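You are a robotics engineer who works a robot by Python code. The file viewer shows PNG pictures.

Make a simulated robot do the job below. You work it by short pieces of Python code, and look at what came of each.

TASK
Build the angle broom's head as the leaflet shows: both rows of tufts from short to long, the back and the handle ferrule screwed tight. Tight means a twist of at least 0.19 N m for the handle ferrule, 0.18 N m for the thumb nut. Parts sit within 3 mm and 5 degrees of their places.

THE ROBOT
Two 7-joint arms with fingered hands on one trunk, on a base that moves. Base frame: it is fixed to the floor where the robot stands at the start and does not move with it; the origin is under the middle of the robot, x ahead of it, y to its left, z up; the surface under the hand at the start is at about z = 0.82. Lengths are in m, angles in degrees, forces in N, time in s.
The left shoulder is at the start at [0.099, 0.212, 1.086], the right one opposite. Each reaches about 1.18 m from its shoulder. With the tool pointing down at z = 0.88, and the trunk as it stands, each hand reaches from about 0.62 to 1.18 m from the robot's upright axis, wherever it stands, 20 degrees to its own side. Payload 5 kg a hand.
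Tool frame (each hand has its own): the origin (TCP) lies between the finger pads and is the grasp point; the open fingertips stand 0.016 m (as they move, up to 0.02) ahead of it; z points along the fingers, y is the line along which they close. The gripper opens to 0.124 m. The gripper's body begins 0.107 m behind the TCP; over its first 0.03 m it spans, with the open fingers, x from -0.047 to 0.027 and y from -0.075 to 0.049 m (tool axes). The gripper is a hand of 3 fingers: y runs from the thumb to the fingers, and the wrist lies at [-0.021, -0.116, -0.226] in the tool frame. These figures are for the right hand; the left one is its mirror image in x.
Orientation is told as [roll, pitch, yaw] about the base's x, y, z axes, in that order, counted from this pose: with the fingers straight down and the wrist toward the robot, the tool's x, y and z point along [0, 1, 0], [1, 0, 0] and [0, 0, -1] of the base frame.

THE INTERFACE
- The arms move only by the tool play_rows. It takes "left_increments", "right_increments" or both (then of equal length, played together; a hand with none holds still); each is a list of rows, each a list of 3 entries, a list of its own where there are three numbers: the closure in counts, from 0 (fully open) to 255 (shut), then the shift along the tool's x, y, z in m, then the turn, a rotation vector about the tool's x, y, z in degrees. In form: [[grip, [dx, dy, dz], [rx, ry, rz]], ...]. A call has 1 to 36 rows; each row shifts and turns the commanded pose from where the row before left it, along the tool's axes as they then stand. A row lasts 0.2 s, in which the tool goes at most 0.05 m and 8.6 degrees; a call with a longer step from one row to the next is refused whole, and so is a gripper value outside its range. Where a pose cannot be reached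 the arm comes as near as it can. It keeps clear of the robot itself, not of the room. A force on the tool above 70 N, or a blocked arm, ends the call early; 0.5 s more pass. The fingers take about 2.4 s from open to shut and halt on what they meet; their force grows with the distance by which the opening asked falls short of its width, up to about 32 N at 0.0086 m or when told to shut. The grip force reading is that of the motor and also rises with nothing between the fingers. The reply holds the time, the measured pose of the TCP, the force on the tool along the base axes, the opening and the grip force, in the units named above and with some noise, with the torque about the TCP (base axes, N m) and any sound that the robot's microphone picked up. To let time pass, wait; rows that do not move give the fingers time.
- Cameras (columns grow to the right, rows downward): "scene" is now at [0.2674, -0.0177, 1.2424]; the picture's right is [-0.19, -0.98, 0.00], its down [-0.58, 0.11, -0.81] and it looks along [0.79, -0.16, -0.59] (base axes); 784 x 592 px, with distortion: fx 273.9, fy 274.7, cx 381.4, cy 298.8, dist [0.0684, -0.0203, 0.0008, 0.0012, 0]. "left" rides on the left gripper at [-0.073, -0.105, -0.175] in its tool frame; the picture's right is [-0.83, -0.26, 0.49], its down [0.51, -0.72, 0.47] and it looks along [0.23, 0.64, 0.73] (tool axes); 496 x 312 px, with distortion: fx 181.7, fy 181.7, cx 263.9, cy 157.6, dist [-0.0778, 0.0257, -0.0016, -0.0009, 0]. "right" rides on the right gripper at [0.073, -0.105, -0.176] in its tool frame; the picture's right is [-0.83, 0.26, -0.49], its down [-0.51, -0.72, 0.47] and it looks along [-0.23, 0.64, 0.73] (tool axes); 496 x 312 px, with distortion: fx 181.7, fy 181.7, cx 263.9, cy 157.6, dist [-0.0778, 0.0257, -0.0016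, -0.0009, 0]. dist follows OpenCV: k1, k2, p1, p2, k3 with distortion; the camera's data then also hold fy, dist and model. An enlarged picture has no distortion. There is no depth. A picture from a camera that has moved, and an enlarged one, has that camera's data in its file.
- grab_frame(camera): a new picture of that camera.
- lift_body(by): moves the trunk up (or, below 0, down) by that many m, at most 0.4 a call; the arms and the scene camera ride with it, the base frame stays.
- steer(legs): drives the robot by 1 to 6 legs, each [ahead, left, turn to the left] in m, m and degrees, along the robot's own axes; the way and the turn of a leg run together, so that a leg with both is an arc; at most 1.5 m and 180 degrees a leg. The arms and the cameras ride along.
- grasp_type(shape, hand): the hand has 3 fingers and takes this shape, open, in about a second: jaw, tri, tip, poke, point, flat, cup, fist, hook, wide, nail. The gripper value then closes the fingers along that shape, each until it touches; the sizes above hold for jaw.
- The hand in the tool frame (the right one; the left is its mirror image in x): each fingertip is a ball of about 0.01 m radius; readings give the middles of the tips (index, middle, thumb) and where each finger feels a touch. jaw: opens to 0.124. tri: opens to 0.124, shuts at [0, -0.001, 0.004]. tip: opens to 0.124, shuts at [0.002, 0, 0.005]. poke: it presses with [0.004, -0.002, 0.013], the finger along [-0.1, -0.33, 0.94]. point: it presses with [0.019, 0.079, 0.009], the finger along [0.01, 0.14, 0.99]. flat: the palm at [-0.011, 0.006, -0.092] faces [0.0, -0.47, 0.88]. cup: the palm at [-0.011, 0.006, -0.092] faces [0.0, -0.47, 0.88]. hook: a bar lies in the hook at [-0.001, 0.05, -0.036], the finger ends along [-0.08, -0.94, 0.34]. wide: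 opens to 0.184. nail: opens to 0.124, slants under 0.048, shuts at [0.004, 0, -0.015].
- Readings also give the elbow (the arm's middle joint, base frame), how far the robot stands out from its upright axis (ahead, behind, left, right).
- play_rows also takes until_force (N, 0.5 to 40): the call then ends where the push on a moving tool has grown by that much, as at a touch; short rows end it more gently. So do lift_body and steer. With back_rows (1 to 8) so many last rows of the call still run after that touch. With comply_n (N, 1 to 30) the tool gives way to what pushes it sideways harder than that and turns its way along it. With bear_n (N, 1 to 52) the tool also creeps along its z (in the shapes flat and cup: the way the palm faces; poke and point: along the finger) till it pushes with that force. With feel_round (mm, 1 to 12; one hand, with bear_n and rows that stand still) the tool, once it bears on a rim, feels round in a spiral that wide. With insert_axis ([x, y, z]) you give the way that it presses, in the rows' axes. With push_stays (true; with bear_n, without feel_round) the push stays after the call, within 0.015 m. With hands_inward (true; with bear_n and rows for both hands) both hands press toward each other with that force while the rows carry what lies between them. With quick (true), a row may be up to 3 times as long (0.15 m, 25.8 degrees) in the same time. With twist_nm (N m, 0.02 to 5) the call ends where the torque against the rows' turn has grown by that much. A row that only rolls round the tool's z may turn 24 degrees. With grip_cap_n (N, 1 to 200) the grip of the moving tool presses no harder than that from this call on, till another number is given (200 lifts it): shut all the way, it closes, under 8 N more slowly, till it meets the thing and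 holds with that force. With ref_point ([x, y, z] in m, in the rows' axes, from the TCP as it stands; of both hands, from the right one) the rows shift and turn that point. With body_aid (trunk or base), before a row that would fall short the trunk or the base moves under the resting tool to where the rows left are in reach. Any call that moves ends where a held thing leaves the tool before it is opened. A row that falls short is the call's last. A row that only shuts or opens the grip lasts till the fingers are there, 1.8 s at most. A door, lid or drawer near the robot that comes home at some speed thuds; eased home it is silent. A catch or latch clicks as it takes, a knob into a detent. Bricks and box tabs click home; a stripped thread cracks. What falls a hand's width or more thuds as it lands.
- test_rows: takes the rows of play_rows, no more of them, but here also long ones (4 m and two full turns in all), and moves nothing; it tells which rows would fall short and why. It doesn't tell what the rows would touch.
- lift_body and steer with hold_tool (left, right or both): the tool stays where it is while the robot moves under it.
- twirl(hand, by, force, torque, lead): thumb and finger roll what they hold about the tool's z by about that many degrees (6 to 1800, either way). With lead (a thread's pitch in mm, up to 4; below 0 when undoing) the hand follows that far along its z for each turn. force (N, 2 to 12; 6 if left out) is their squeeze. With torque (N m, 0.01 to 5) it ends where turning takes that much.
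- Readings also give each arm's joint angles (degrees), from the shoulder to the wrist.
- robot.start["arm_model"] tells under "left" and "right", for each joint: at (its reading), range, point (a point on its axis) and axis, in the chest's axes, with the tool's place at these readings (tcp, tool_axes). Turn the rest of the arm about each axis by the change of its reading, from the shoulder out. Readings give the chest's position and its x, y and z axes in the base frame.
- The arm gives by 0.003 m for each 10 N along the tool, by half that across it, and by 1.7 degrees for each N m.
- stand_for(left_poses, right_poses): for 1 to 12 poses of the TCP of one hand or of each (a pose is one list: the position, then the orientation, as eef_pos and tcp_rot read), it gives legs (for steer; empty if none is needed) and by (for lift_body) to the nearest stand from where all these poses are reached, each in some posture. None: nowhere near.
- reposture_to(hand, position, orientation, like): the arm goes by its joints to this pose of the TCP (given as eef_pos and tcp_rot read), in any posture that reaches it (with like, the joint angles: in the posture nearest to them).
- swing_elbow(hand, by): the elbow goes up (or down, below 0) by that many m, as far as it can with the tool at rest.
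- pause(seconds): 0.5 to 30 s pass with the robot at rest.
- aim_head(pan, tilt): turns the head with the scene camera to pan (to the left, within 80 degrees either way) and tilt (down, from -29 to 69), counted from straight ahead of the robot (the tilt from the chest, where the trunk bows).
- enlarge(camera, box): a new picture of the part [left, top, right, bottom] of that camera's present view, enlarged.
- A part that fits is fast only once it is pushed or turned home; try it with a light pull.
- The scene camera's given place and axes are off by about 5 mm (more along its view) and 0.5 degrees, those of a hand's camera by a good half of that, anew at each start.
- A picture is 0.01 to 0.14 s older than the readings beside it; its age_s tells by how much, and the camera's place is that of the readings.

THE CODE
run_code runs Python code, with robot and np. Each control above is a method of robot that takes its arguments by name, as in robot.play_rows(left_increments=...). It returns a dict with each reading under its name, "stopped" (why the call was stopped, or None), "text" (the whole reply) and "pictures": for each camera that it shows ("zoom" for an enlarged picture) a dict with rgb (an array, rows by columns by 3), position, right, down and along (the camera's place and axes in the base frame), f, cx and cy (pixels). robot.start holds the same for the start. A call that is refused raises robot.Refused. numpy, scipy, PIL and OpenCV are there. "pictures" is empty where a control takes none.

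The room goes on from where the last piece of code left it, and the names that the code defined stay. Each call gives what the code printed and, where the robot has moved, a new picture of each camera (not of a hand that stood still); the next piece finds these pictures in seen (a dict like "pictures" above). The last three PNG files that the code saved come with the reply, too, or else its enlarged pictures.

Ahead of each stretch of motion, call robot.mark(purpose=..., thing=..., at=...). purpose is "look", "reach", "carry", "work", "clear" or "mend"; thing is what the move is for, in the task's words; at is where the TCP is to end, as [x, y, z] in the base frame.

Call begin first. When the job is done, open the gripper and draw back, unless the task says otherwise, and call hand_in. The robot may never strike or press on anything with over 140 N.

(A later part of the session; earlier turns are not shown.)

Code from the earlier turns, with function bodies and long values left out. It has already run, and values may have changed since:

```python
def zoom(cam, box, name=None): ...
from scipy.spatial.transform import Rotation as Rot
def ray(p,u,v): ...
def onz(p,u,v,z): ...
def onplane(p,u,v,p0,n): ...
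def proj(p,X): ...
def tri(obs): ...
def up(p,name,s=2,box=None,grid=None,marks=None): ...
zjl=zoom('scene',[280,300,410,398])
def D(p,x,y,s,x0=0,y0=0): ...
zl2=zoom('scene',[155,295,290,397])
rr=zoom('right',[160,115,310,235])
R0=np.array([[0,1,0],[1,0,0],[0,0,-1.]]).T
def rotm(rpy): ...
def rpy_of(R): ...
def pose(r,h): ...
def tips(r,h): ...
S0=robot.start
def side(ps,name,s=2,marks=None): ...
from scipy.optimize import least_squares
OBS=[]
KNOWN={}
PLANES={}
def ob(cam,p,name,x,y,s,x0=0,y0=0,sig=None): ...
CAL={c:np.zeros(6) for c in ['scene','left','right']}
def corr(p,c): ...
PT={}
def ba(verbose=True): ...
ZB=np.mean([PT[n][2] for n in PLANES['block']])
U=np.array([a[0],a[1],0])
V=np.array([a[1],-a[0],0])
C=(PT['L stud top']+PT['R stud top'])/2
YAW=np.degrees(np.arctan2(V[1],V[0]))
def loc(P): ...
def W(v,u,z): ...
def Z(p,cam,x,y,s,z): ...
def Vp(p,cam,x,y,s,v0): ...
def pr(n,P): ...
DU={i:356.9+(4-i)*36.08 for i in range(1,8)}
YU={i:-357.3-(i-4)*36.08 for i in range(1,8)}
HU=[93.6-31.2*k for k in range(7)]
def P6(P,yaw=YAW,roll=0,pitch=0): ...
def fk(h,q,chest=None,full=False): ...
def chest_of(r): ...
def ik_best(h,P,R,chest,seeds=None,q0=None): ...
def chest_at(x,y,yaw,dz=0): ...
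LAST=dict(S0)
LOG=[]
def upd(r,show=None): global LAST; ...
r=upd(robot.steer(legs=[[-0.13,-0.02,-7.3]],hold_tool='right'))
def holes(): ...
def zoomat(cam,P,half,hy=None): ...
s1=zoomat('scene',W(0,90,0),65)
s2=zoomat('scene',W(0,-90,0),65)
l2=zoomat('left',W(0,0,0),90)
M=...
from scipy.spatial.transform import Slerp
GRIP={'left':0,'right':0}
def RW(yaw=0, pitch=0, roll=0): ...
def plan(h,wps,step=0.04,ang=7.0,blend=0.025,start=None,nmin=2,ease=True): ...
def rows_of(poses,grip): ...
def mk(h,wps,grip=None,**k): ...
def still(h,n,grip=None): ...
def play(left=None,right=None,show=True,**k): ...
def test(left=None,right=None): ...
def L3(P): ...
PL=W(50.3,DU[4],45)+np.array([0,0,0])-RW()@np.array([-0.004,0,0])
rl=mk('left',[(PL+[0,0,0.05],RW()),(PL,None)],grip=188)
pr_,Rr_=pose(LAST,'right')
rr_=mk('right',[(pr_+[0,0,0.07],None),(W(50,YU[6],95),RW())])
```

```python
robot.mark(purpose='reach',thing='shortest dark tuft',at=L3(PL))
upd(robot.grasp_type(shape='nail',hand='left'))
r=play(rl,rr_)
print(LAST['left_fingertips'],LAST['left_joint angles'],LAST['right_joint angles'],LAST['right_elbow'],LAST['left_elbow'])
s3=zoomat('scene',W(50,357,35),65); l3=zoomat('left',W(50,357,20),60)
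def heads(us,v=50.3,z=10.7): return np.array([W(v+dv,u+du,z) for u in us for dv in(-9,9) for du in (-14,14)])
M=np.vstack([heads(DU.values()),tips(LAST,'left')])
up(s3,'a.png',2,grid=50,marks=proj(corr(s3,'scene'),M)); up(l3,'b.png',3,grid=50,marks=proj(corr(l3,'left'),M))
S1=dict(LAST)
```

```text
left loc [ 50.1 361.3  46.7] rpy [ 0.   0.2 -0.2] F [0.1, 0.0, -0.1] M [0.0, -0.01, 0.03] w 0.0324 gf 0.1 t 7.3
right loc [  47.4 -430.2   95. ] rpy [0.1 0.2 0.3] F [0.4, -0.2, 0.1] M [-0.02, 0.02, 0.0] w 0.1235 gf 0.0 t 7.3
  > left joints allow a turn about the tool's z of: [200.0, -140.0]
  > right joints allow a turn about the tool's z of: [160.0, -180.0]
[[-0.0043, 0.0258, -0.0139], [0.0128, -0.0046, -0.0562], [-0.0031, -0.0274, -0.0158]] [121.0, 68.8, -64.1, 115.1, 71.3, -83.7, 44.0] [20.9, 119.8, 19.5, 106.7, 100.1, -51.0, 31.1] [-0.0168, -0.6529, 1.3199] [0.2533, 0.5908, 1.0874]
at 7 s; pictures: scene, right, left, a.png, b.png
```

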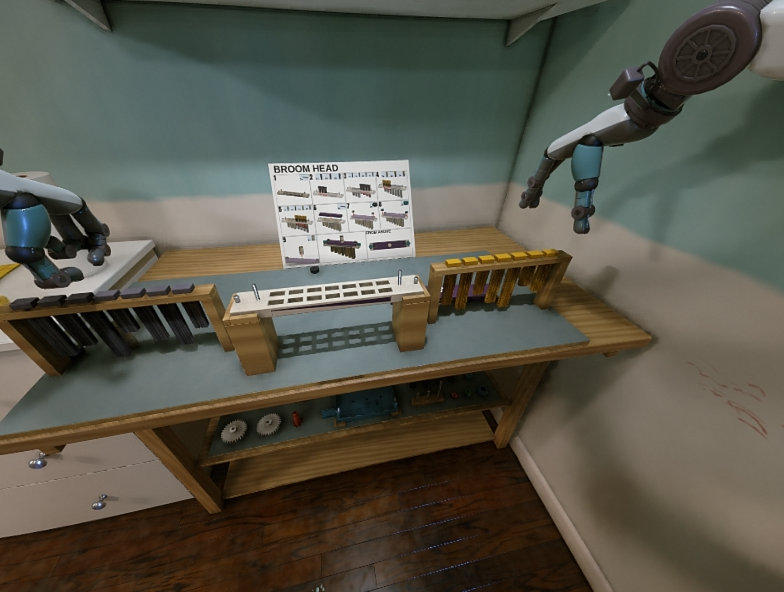

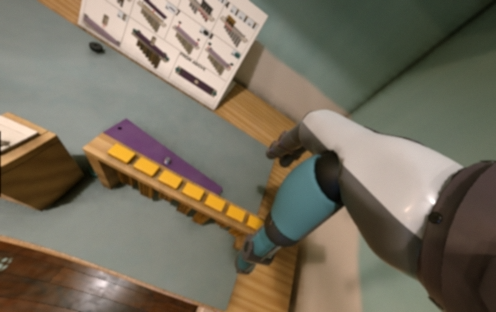

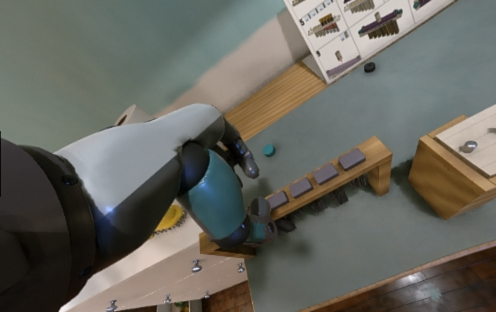

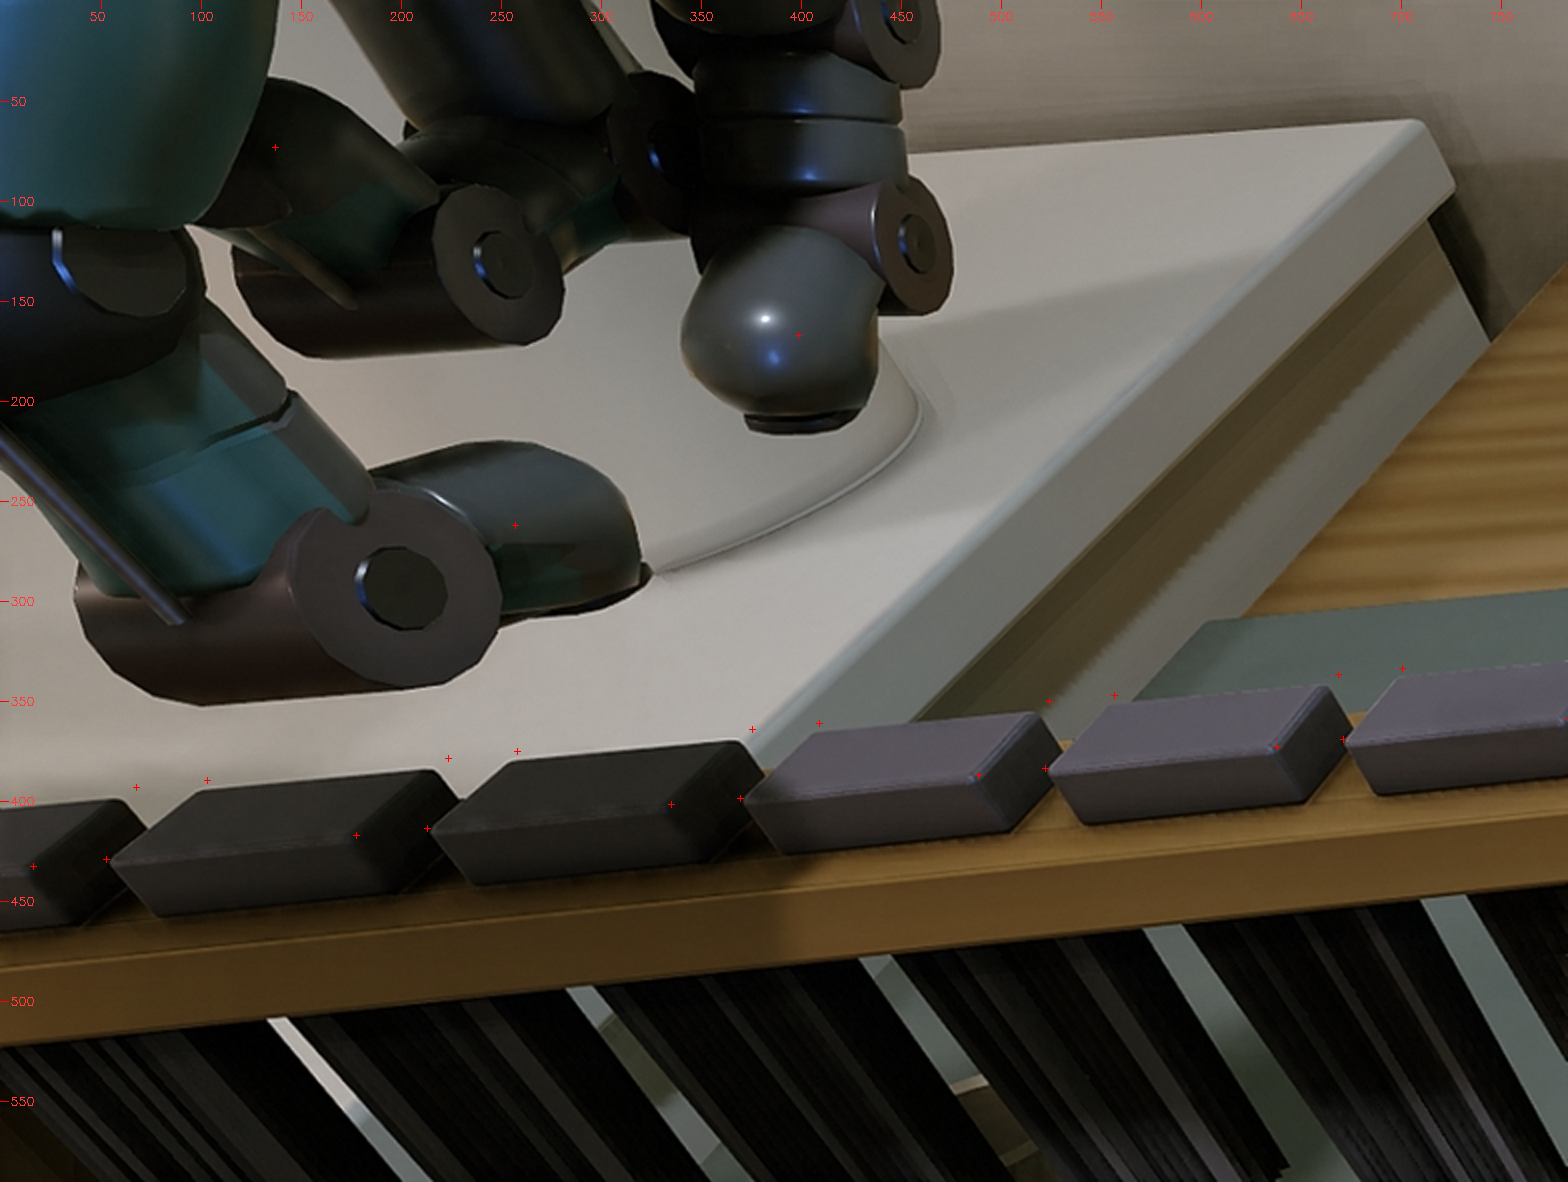

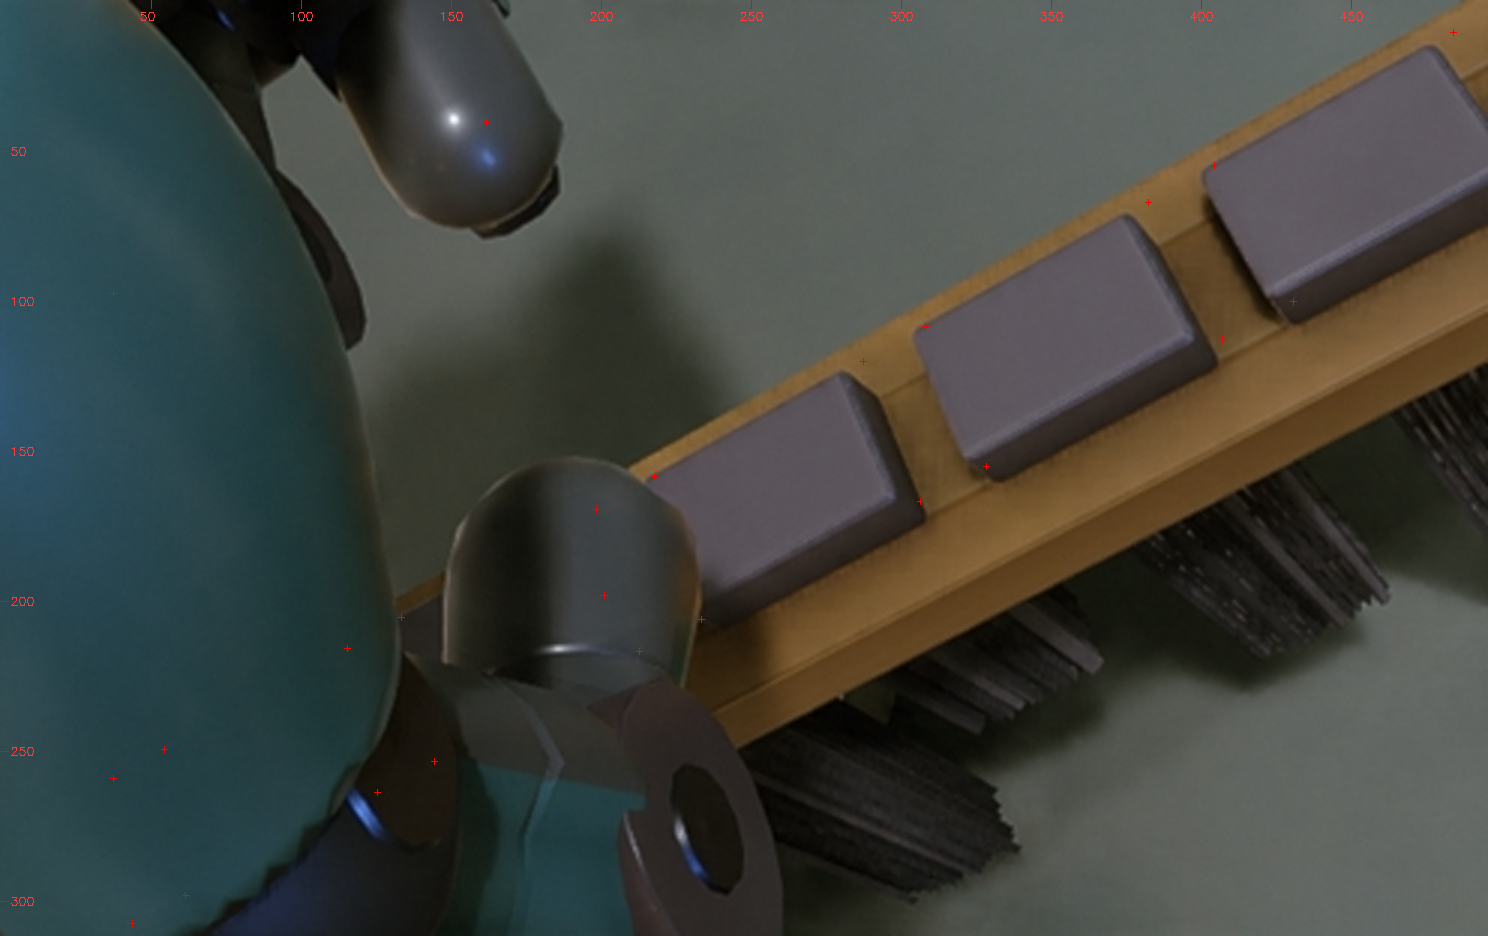

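```python
l4=zoom('left',[335,105,496,206]); r4=zoom('right',[70,105,230,205]); s4=zoomat('scene',W(50,-340,0),70)
M=np.array([PT[n] for n in PT])
up(l4,'a.png',3,grid=50,marks=proj(corr(l4,'left'),M)); up(r4,'b.png',3,grid=50,marks=proj(corr(r4,'right'),M)); up(s4,'c.png',2,grid=50,marks=proj(corr(s4,'scene'),M))
print(s3['position'],s3['along'],s4['position'],s4['along'],s1['along'])
```

```text
[ 0.1306 -0.0638  1.2454] [ 0.7669 -0.2614 -0.5861] [ 0.1306 -0.0638  1.2454] [ 0.7669 -0.2614 -0.5861] [ 0.7666 -0.2614 -0.5865]
at 7 s; pictures: a.png, b.png, c.png
```

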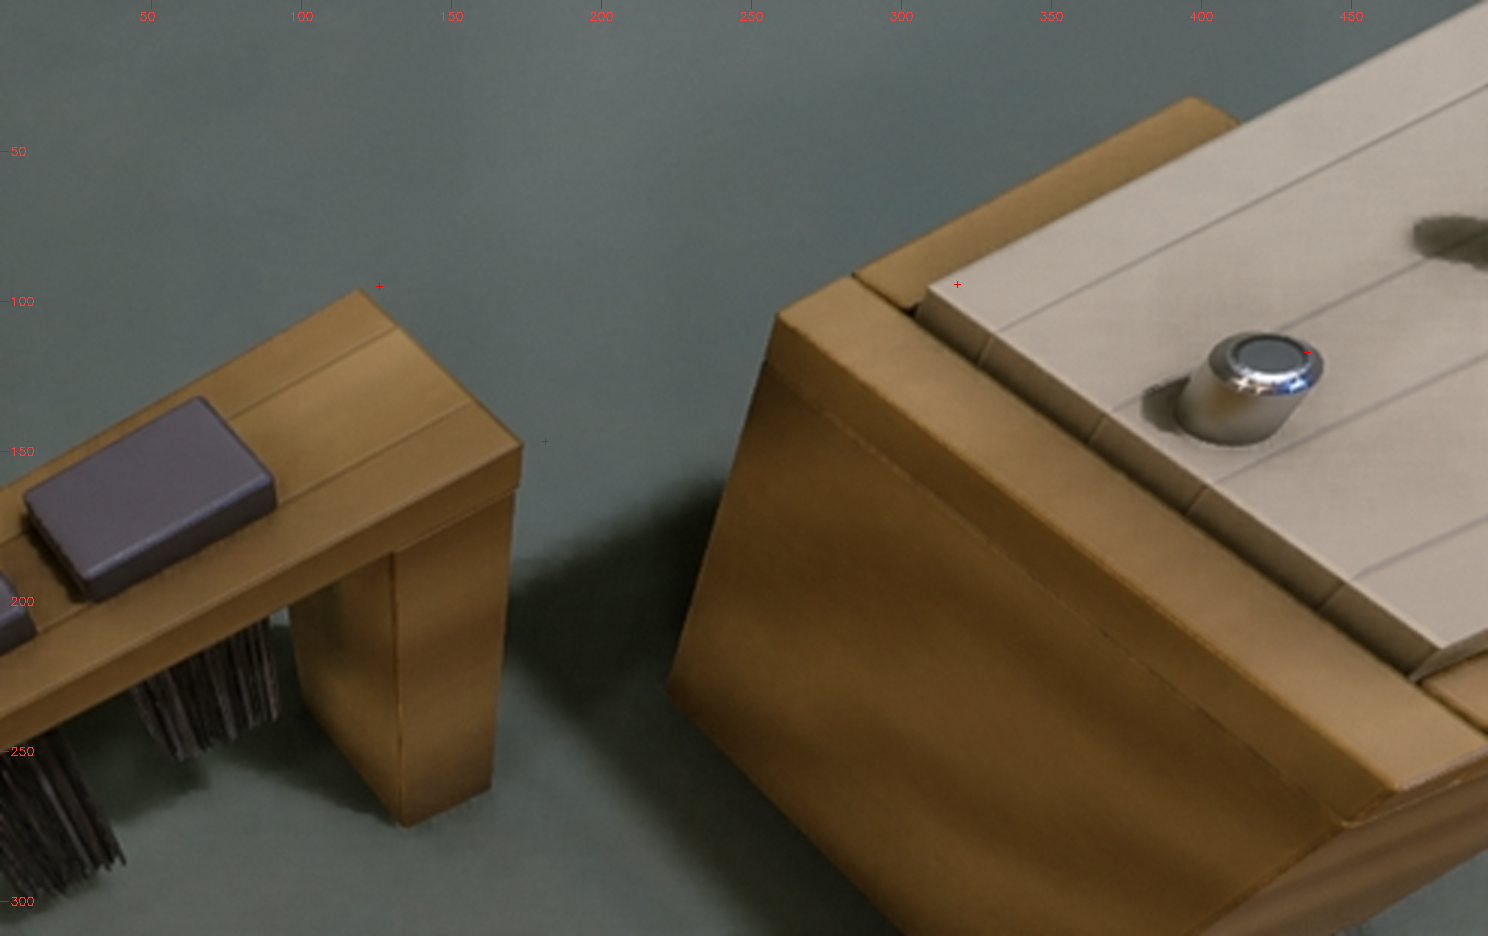

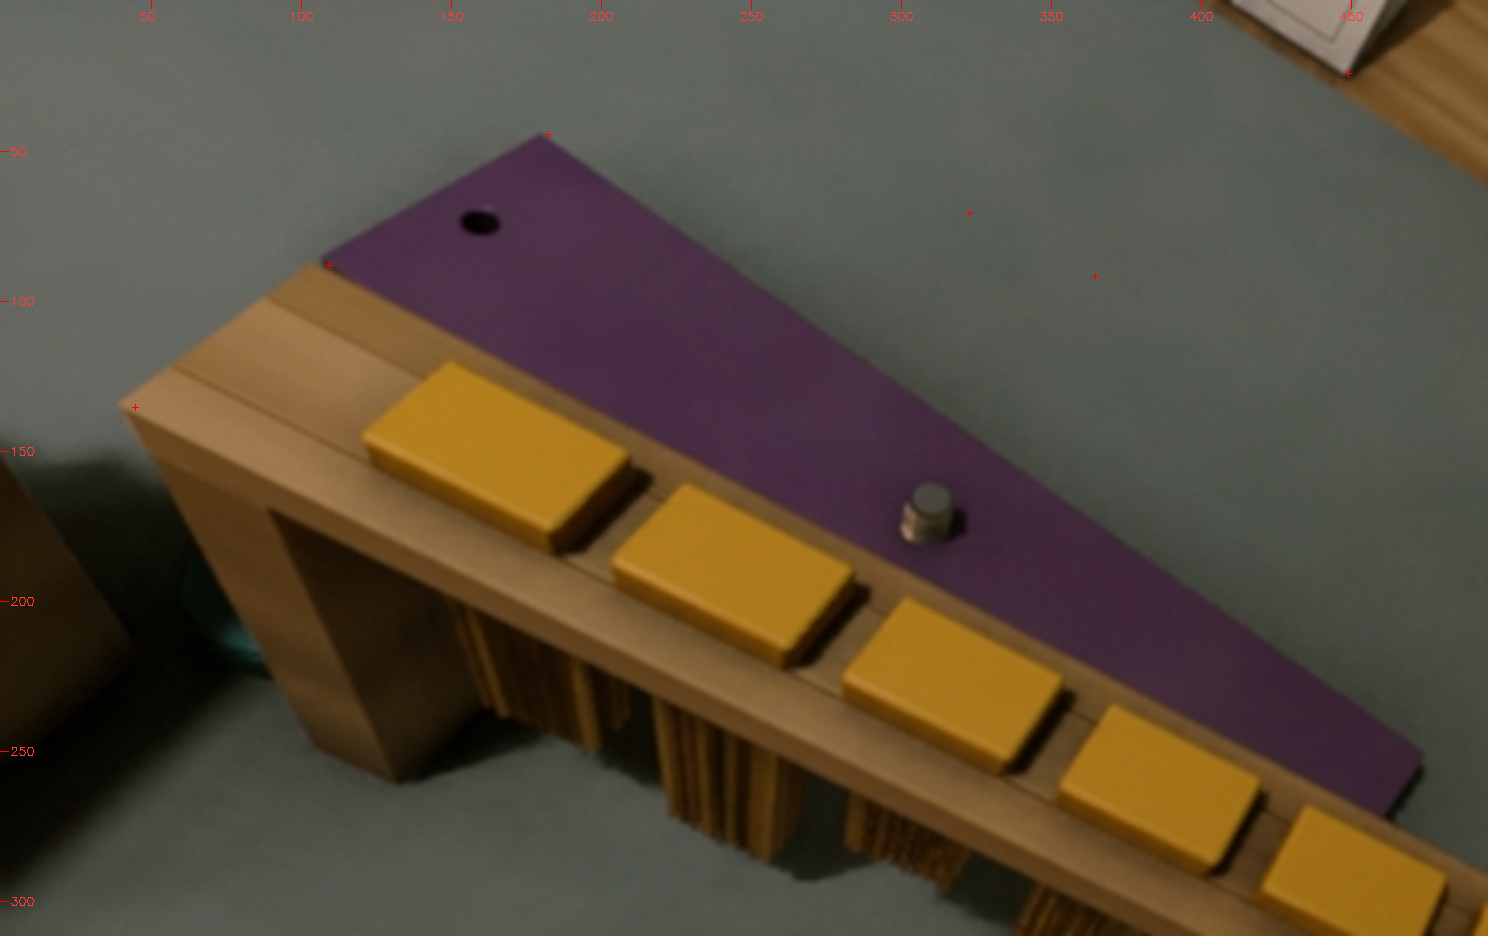

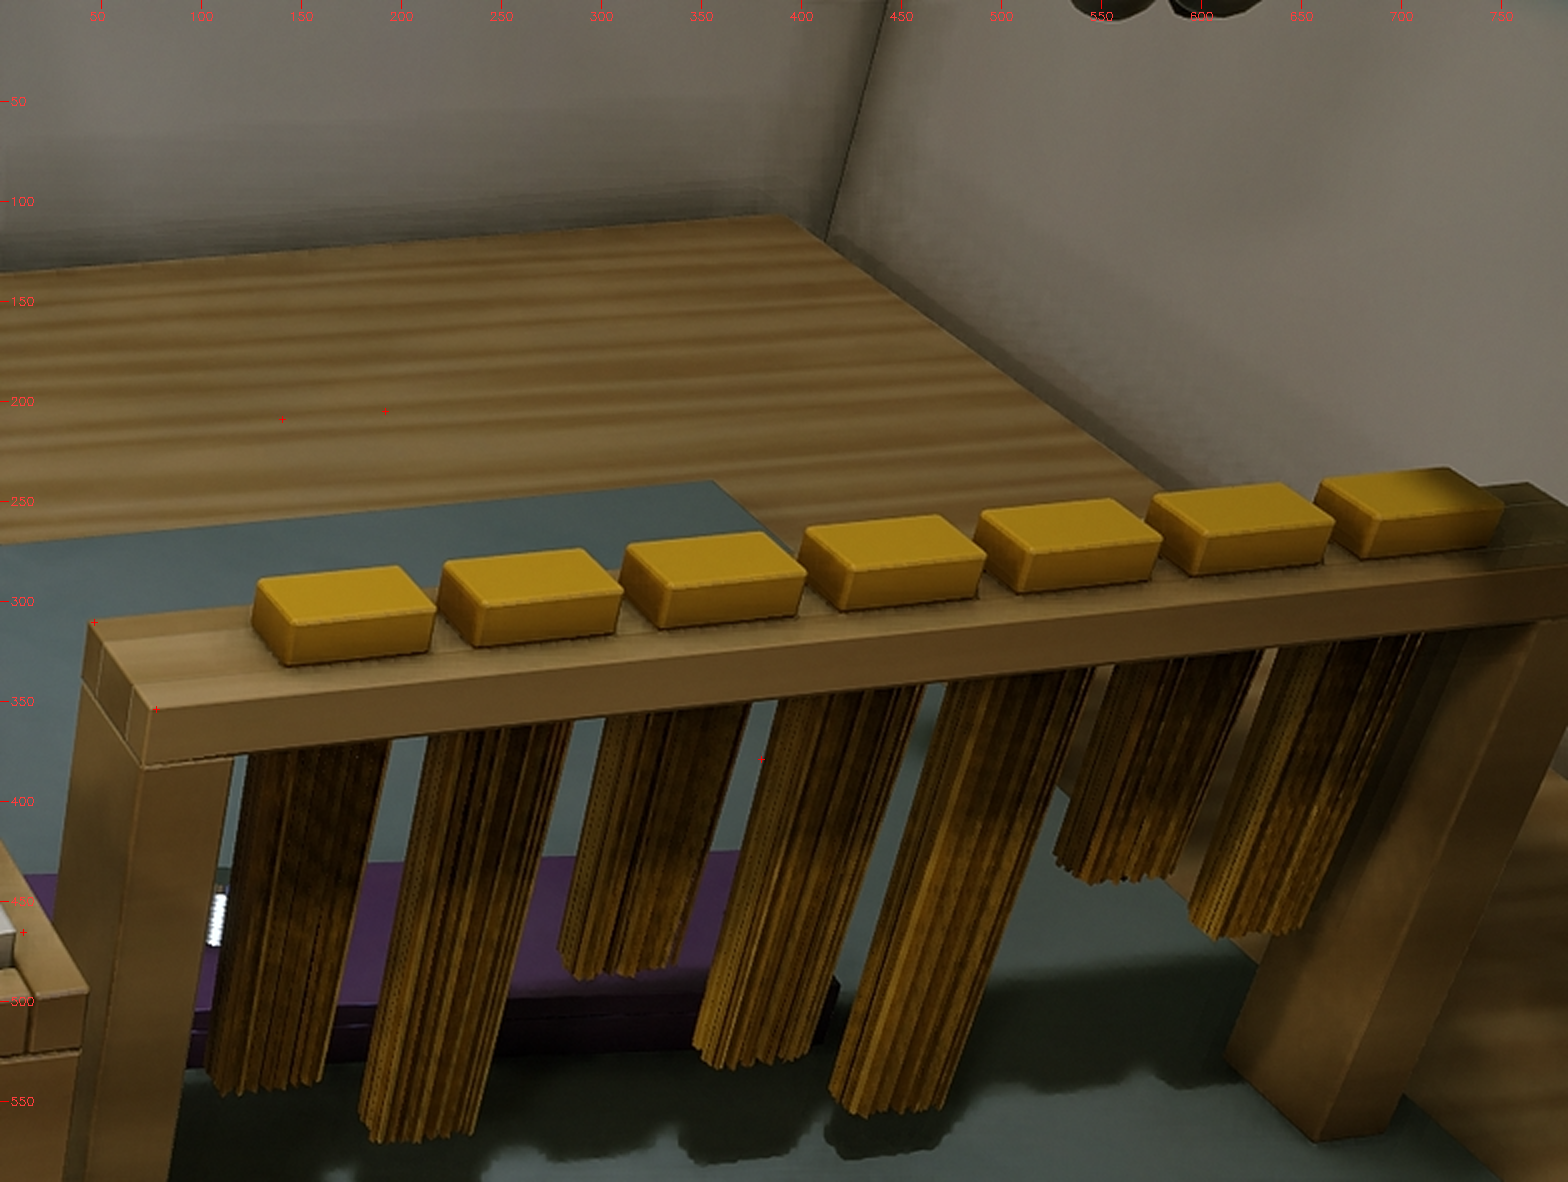

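```python
for o in OBS: o[1]['_old']=True
OLDK=set(KNOWN)
ST=np.zeros(3)
def stand(P,st): return Rot.from_euler('z',st[2]).apply(np.array(P,float))+[st[0],st[1],0]
def corr(p,c,st=None):
    d=CAL[c] if isinstance(c,str) else c
    R=np.stack([p['right'],p['down'],p['along']],1).astype(float)
    U_,_,Vt=np.linalg.svd(R); R=U_@Vt
    q=dict(p); q['position']=np.array(p['position'])+R@d[:3]
    R2=R@Rot.from_rotvec(d[3:]).as_matrix()
    if p.get('_old'):
        st=ST if st is None else st
        q['position']=stand(q['position'],st); R2=Rot.from_euler('z',st[2]).as_matrix()@R2
    q['right'],q['down'],q['along']=R2.T
    return q
def ba(show=()):
    global ST,C,U,V,ZB,YAW
    names=sorted({o[4] for o in OBS})
    cnt={n:len({tuple(np.round(o[1]['position'],2)) for o in OBS if o[4]==n}) for n in names}
    names=[n for n in names if cnt[n]>1 or n in KNOWN]
    idx={n:i for i,n in enumerate(names)}
    X0=[KNOWN[n][0] if n in KNOWN else PT[n] if n in PT else tri([(corr(o[1],o[0]),o[2],o[3]) for o in OBS if o[4]==n])[0] for n in names]
    cams=['scene','left','right']; K0=21
    obs=[o for o in OBS if o[4] in idx]; groups={}
    for o in obs: groups.setdefault(id(o[1]),[]).append(o)
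    def res(x,detail=False):
        X=x[K0:].reshape(-1,3); r=[]; det=[]; st=x[18:21]
        for g in groups.values():
            c=g[0][0]; q=corr(g[0][1],x[6*cams.index(c):6*cams.index(c)+6],st)
            uv=proj(q,X[[idx[o[4]] for o in g]])
            e=(uv-np.array([[o[2],o[3]] for o in g]))/np.array([[o[5]] for o in g]); r.append(e.ravel())
            det+=[(o[0],o[4],ee) for o,ee in zip(g,e)]
        if detail: return det
        r.append(x[0:6]/np.array([.004,.004,.006,.007,.007,.007])); r.append(st/np.array([.002,.002,.003]))
        for k in (6,12): r.append(x[k:k+6]/np.array([.0025,.0025,.003,.0045,.0045,.0045]))
        for n,(P,s) in KNOWN.items():
            if n in idx: r.append((X[idx[n]]-(stand(P,st) if n in OLDK else P))/s)
        for k,v in PLANES.items():
            z=np.array([X[idx[n],2] for n in v if n in idx])
            if len(z)>1: r.append((z-z.mean())/0.0002)
        return np.concatenate(r)
    x0=np.concatenate([CAL[c] for c in cams]+[ST,np.ravel(X0)])
    s=least_squares(res,x0,x_scale=1e-3,loss='soft_l1',f_scale=2)
    cov=np.linalg.inv(s.jac.T@s.jac); sd=np.sqrt(np.diag(cov))
    for i,c in enumerate(cams):
        CAL[c]=s.x[6*i:6*i+6]; print(c,np.round(CAL[c][:3]*1e3,1),np.round(np.degrees(CAL[c][3:]),2),'sd',np.round(sd[6*i:6*i+3]*1e3,1),np.round(np.degrees(sd[6*i+3:6*i+6]),2))
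    ST=s.x[18:21]; print('stand',ST*1e3,sd[18:21]*1e3)
    for n in names: PT[n]=s.x[K0+3*idx[n]:K0+3+3*idx[n]]
    ZB=np.mean([PT[n][2] for n in PLANES['block']])
    a=PT['L stud top'][:2]-PT['R stud top'][:2]+PT['L peg top'][:2]-PT['R peg top'][:2]; a/=np.linalg.norm(a)
    U=np.array([a[0],a[1],0]); V=np.array([a[1],-a[0],0]); C=(PT['L stud top']+PT['R stud top']+PT['L peg top']+PT['R peg top'])/4; C[2]=ZB
    YAW=float(np.degrees(np.arctan2(V[1],V[0]))); print('C',C,'yaw',YAW)
    for n in show: print(n,np.round(loc(PT[n]),1),np.round(sd[K0+3*idx[n]:K0+3+3*idx[n]]*1e3,1))
    print('big:',[(c,n,np.round(e,1)) for c,n,e in res(s.x,True) if np.abs(e).max()>2], 'rms',np.sqrt(np.mean(s.fun**2)))
def obs_many(cam,p,s,d,sig=None):
    for n,xy in d.items(): ob(cam,p,n,*xy,s,sig=sig)
obs_many('scene',s1,2,{'L stud top':(465,433),'L peg top':(260,573),'L far corner':(275,538),'L near corner':(183,778),'L F1 far left':(666,532),'L F1 near left':(655,584),'L N1 far left':(644,632),'L N1 near left':(632,690),'L F1 far right':(843,514),'nut1':(1194,243),'leaf bl':(825,253),'leaf 9':(857,220)})
ob('scene',zjl,'L near corner',115,707,2)
obs_many('scene',s2,2,{'R stud top':(1007,394),'R peg top':(1200,484),'R far corner':(1185,455),'R near corner':(1296,649),'R N7 near right':(919,656),'R N7 far right':(900,605),'R F7 far right':(863,518),'R F7 far left':(707,535),'RR fl':(1373,318),'RR nl':(1438,413),'leaf br':(1192,242),'leaf f':(877,99)})
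obs_many('left',l2,3,{'L stud top':(279,657),'L peg top':(182,711),'L far corner':(117,622),'L near corner':(221,836),'L F1 far left':(310,574),'L N1 far left':(366,668),'L N1 near left':(396,721),'R far corner':(1333,79),'R peg top':(1454,168),'R stud top':(1334,206),'R F7 far right':(1123,218),'R N7 far right':(1226,308),'R N7 near right':(1286,359)})
obs_many('left',l4,3,{'LR fr':(359,289),'LR nr':(524,444),'L far corner':(930,287),'L peg top':(1269,354),'L near corner':(1443,647),'LR foot nl':(404,827),'LR foot nr':(490,788)})
obs_many('scene',zl2,2,{'LR foot nl':(1371,1076),'LR foot nr':(1488,1070)})
obs_many('right',r4,3,{'RR nl':(117,405),'RR fl':(315,263),'back fl':(541,133),'leaf br':(1346,74),'back hole l':(480,222),'back stud':(932,497),'back fr':(1424,752)})
ob('right',rr,'back hole l',432,221,3)
obs_many('scene',s4,2,{'RR fl':(88,622),'RR nl':(149,709),'R near corner':(15,933)})
PLANES['block'].append('L near corner')
for n,P in zip(['i','m','t'],tips(S1,'left')): KNOWN['left'+n+'1']=(P,0.0006)
ob('scene',s3,'lefti1',780,328,2,sig=4); ob('scene',s3,'leftt1',510,530,2,sig=8); ob('left',l3,'lefti1',473,140,3,sig=2.5); ob('left',l3,'leftt1',572,578,3,sig=3)
ba(['LR fr','LR nr','LR nl','RR nl','RR fl','L stud top','L peg top','L F1 far left','R N7 near right','LR foot nl','nut1','back fl','back hole l'])
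print('left TCP',loc(pose(LAST,'left')[0]),[np.round(loc(t),1) for t in tips(LAST,'left')])
```

```text
scene [ 4.4 -2.6  0.3] [-0.26  0.07 -0.25] sd [0.8 0.6 0.6] [0.05 0.06 0.04]
left [ 3.9  3.4 -3.8] [ 0.18 -0.24  0.34] sd [0.7 0.6 0.8] [0.06 0.08 0.08]
right [ 0.4 -4.1 -2.1] [-0.06  0.01  0.01] sd [0.7 0.6 0.9] [0.09 0.12 0.09]
stand [-0.1883  1.016  -0.2322] [0.2317 0.4167 0.6172]
C [ 0.5371 -0.1155  0.9703] yaw -7.480351343058903
LR fr [ 66.4 206.2  -0.1] [0.8 0.5 0.6]
LR nr [ 34.3 206.   -0.1] [0.7 0.5 0.6]
LR nl [ 33.7 507.2  -0.1] [0.9 0.7 0.6]
RR nl [  33.7 -205.5   -0. ] [0.7 0.6 0.6]
RR fl [  65.8 -205.7   -0. ] [0.7 0.6 0.6]
L stud top [ -0.  122.3  31.2] [0.7 0.5 0.6]
L peg top [  0.  153.5  12.5] [0.7 0.5 0.6]
L F1 far left [ 19.3 105.7   0. ] [0.7 0.5 0.6]
R N7 near right [ -19.2 -105.8    0. ] [0.7 0.6 0.6]
LR foot nl [  35.5  224.4 -142.2] [0.9 0.5 1.1]
nut1 [ 320.3   47.6 -126.3] [1.3 0.6 1. ]
back fl [ 177.5 -144.4 -124.4] [1.2 0.7 1.2]
back hole l [ 148.3 -152.4 -123.9] [2.1 1.2 3.1]
big: [] rms 0.5011038546183416
left TCP [ 49.4133 360.5724  46.3213] [array([ 75.3, 356.3,  60.1]), array([ 45. , 373.4, 102.5]), array([ 22.1, 357.5,  62.2])]
at 7 s; pictures: none, as the robot has not moved
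```

```python
DU={i:356.6+(4-i)*36.05 for i in range(1,8)}; YU={i:-356.4-(i-4)*36.05 for i in range(1,8)}
HU=[93.45-31.15*k for k in range(7)]
def cnt(w): return 255*(1-w/124.)
OFF={'left':np.array([-0.0037,-0.0008,-0.015]),'right':np.array([0.0037,-0.0008,-0.015])}  # pinch middle in the tool frame
def tcp_for(h,Pw,R): return np.array(Pw)-R@OFF[h]
def pinch(h): t=tips(LAST,h); return loc((t[0]+t[2])/2)
P=tcp_for('left',W(50.2,DU[4],17),RW())
robot.mark(purpose='reach',thing='shortest dark tuft',at=L3(P-[0,0,.007]))
play(mk('left',[(P+[0,0,.015],RW()),(P,None)],grip=cnt(25),step=0.015,blend=0.008))
print(pinch('left'),LAST['left_fingertips'])
play([[GRIP['left'],[0,0,0.002],[0,0,0]]]*6,until_force=2.0)
print(pinch('left'),LAST['left_fingertips'])
def look(h,P,half_s=45,half_h=45,marks=None):
    a=zoomat('scene',P,half_s); b=zoomat(h,P,half_h)
    up(a,'a.png',1,grid=50,marks=None if marks is None else proj(corr(a,'scene'),marks)); up(b,'b.png',2,grid=50,marks=None if marks is None else proj(corr(b,h),marks)); return a,b
a,b=look('left',W(50,DU[4],10),marks=tips(LAST,'left'))
```

```text
left loc [ 51.4 359.8  -0.4] rpy [-0.1 -0.3 -0.2] F [0.2, -0.1, 0.2] M [0.03, -0.06, 0.0] w 0.0243 gf 0.1 t 8.8
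  > left joints allow a turn about the tool's z of: [200.0, -140.0]
[ 51.3323 356.1556  15.0775] [[-0.0044, 0.023, -0.0132], [0.0129, -0.0042, -0.0556], [-0.003, -0.023, -0.0177]]
left loc [ 53.  359.1  -3.7] rpy [-0.1 -0.5 -0.1] F [0.0, 0.0, 0.8] M [0.02, -0.01, 0.05] w 0.0247 gf 0.1 t 10.2
STOPPED: stopped in row 4 (left hand): the force on the tool changed by as much as was asked; the commanded pose now lies on the row's line, as far along as the tool got
  > left_touch: [-, -, [0.0022, -0.0145, -0.0052]]
  > left joints allow a turn about the tool's z of: [200.0, -130.0]
  > stopped in row 4 (left hand): the force on the tool changed by as much as was asked; the commanded pose now lies on the row's line, as far along as the tool got
[ 52.8891 355.4585  11.7772] [[-0.0044, 0.023, -0.0132], [0.0129, -0.0042, -0.0556], [-0.003, -0.023, -0.0177]]
at 10 s; pictures: scene, left, a.png, b.png
```

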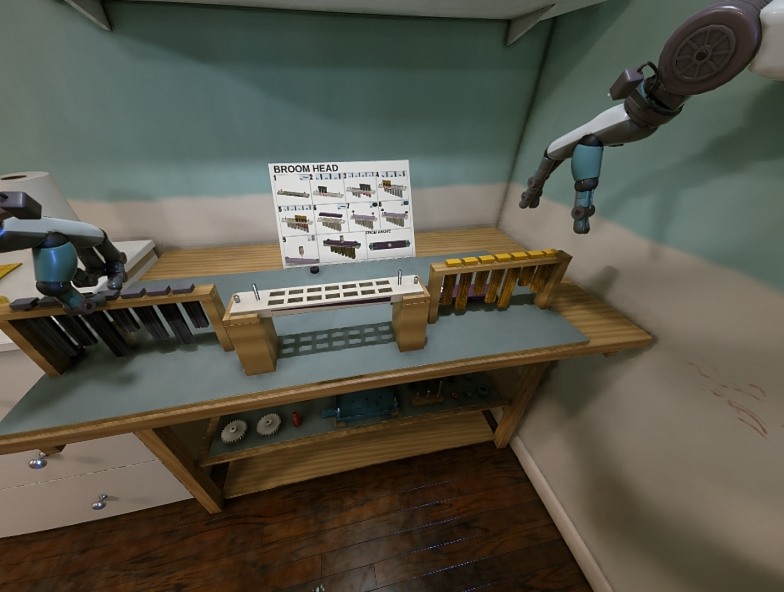

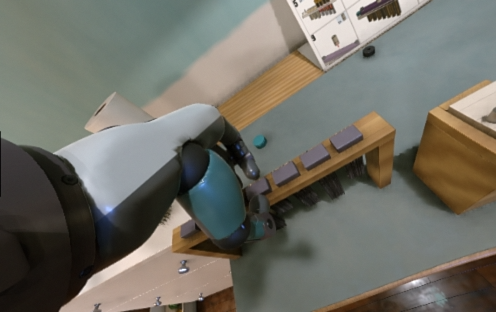

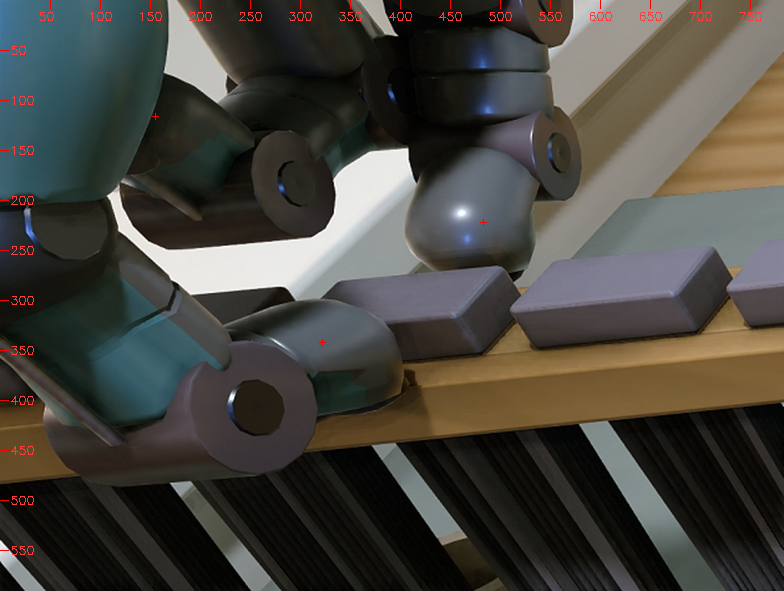

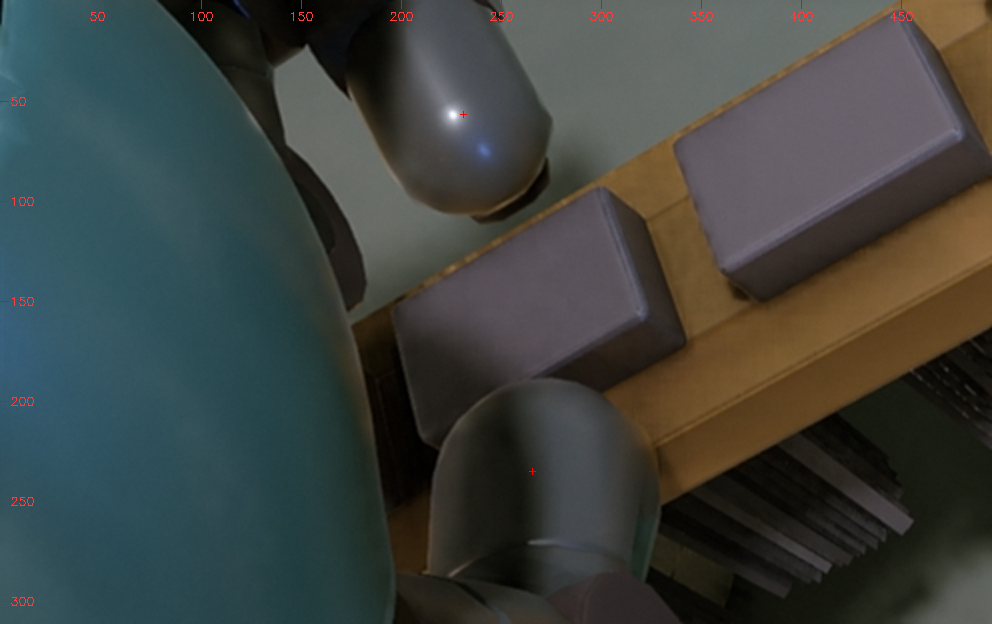

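```python
def shift_rows(h,d,n=1,grip=None):
    """d in bench mm (v,u,z)"""
    _,R=pose(LAST,h); dw=(d[0]*V+d[1]*U+np.array([0,0,d[2]]))*1e-3
    return [[float(GRIP[h] if grip is None else grip),[float(x) for x in R.T@dw/n],[0,0,0]] for _ in range(n)]
play(shift_rows('left',(-2.5,1.0,0.8))+still('left',1))
print(pinch('left'))
play(still('left',1,255),grip_cap_n=8)
print(pinch('left'),LAST['left_fingertips'])
a,b=look('left',W(50,DU[4],10),marks=tips(LAST,'left'))
```

```text
left loc [ 50.1 360.6  -3.7] rpy [-0.1 -0.5 -0.1] F [0.9, -0.3, 0.3] M [0.03, -0.02, 0.02] w 0.0254 gf 0.0 t 10.8
  > left_touch: [[-0.0013, 0.0165, -0.005], -, -]
  > left joints allow a turn about the tool's z of: [200.0, -130.0]
[ 49.2311 356.9926  11.4204]
left loc [ 51.3 361.   -3.4] rpy [-0.1 -0.5 -0. ] F [2.7, 0.4, 1.4] M [-0.01, 0.01, 0.05] w 0.0213 gf 5.2 t 15.9
  > left_mean force: [3.19, 0.6, 0.98]
  > left_touch: [[-0.0052, 0.0161, -0.0044], -, -]
  > right_mean force: [0.07, 0.01, -0.06]
  > left joints allow a turn about the tool's z of: [200.0, -130.0]
[ 52.8337 356.5947  12.1933] [[-0.0052, 0.0227, -0.0143], [0.0134, -0.0041, -0.0649], [-0.0037, -0.0193, -0.0168]]
at 18 s; pictures: scene, left, a.png, b.png
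```

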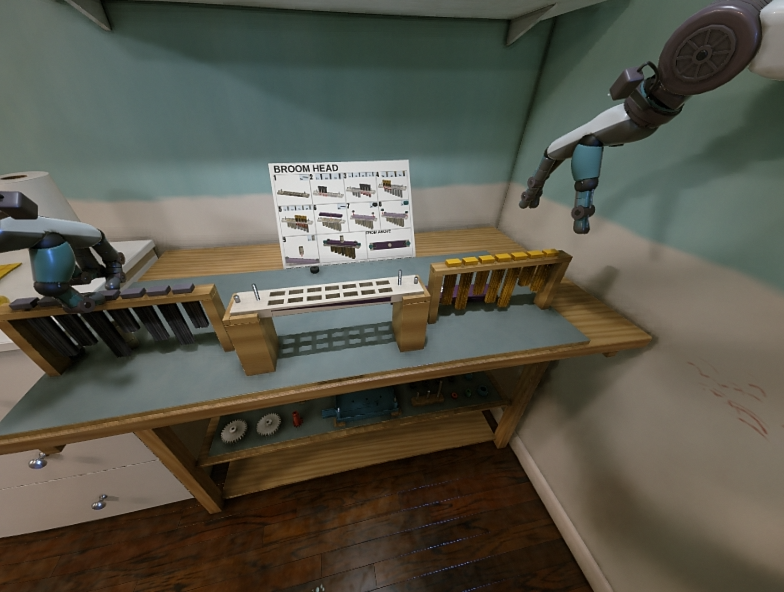

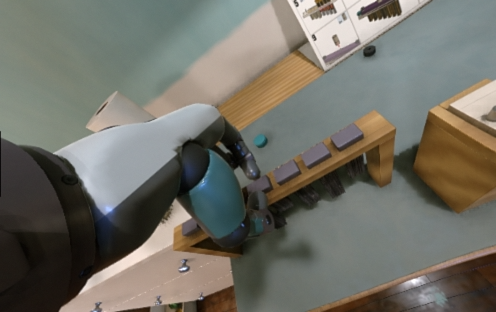

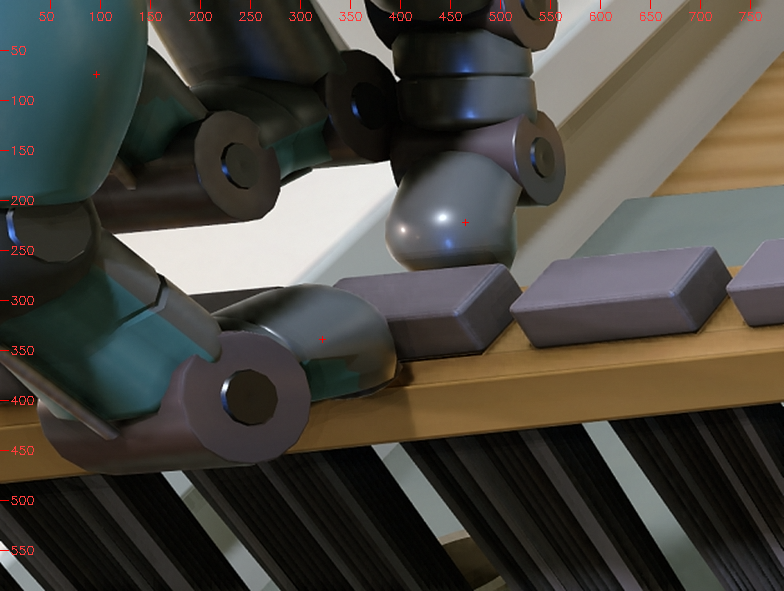

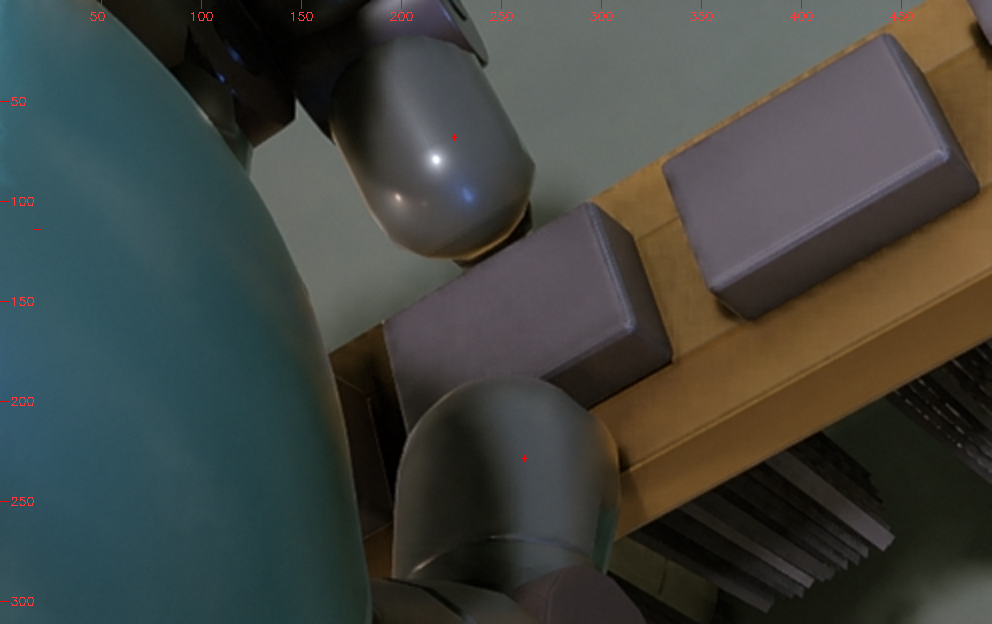

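```python
robot.mark(purpose='reach',thing='shortest dark tuft',at=L3(pose(LAST,'left')[0]+[0,0,.002]))
play(shift_rows('left',(0,0,2.2),2)+still('left',4))
print(pinch('left'),LAST['left_fingertips'])
a,b=look('left',W(50,DU[4],10),marks=tips(LAST,'left'))
```

```text
left loc [ 48.7 362.4   0.2] rpy [-0.1 -0.5 -0.1] F [0.9, -0.6, 0.4] M [0.0, 0.03, 0.01] w 0.0114 gf 7.8 t 20.7
  > left_mean force: [0.29, -0.11, 0.48]
  > left_touch: [[-0.002, 0.0084, -0.009], -, [-0.0013, -0.0078, -0.01]]
  > right_mean force: [0.14, 0.11, 0.12]
  > left joints allow a turn about the tool's z of: [200.0, -140.0]
[ 48.5256 358.5688  15.8774] [[-0.0051, 0.0164, -0.014], [0.0134, -0.0053, -0.0656], [-0.0026, -0.0164, -0.0173]]
at 21 s; pictures: scene, left, a.png, b.png
```

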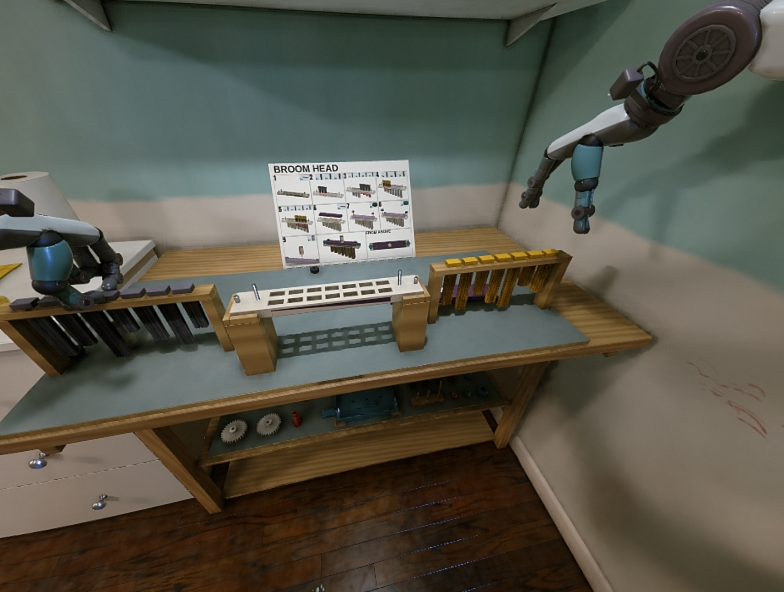

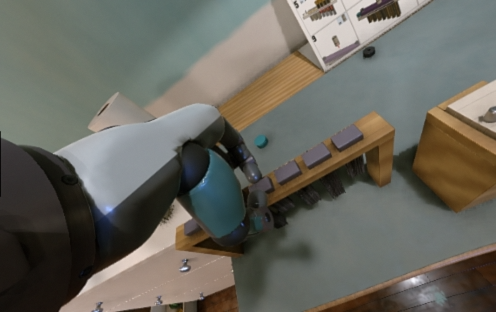

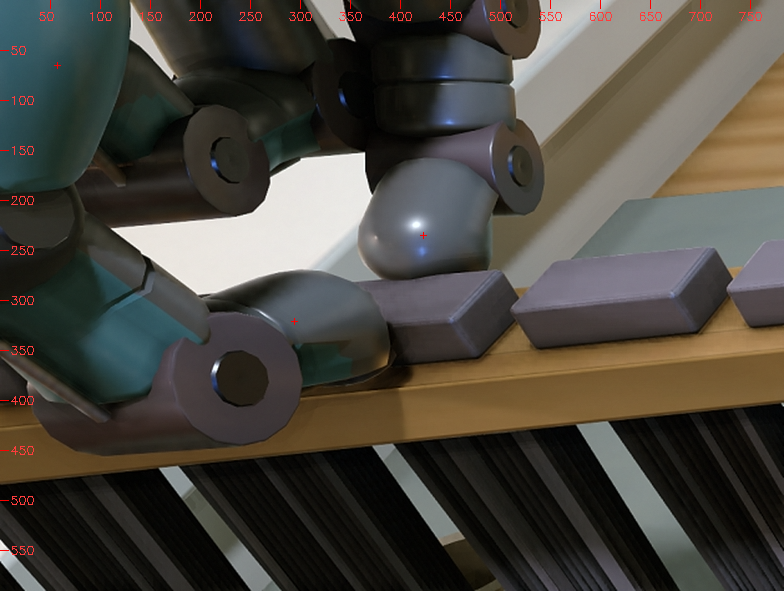

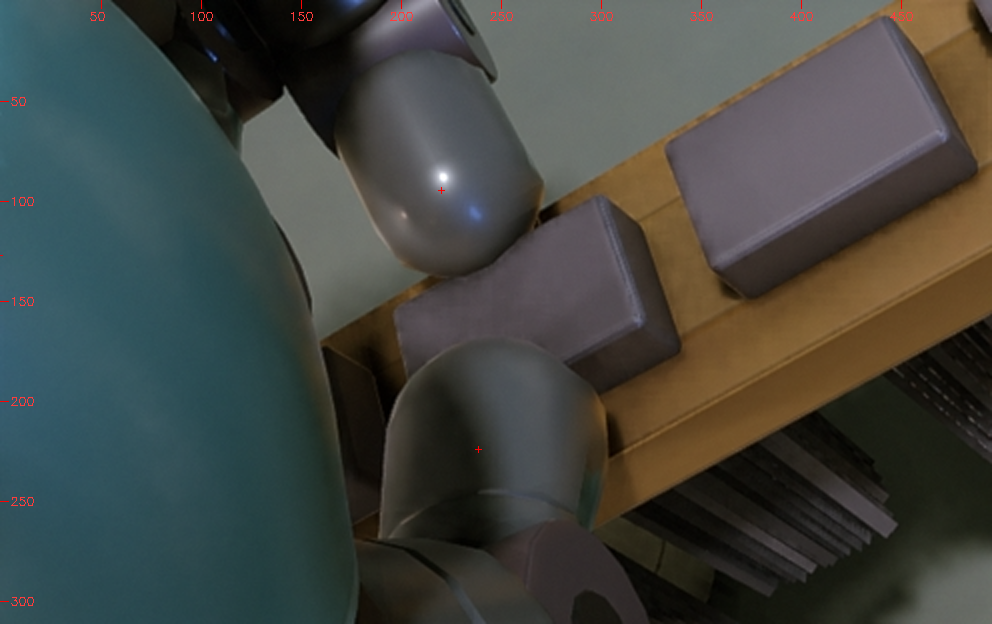

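```python
robot.mark(purpose='carry',thing='shortest dark tuft',at=L3(pose(LAST,'left')[0]+[0,0,.025]))
play(shift_rows('left',(0.8,-0.5,4),1)+shift_rows('left',(0,0,21),3))
print(pinch('left'),LAST['left_fingertips'])
a,b=look('left',W(50,DU[4],10),marks=tips(LAST,'left'))
```

```text
left loc [ 50.6 360.   24. ] rpy [-0.1 -0.5 -0.1] F [0.2, -0.9, -1.2] M [0.01, 0.0, 0.01] w 0.0115 gf 8.1 t 22.0
  > left_touch: [[-0.0024, 0.009, -0.0093], -, [-0.0007, -0.008, -0.0103]]
  > left joints allow a turn about the tool's z of: [200.0, -140.0]
[ 50.4504 356.1992  39.6774] [[-0.0051, 0.0164, -0.014], [0.0136, -0.0049, -0.0701], [-0.0026, -0.0164, -0.0173]]
at 22 s; pictures: scene, left, a.png, b.png
```

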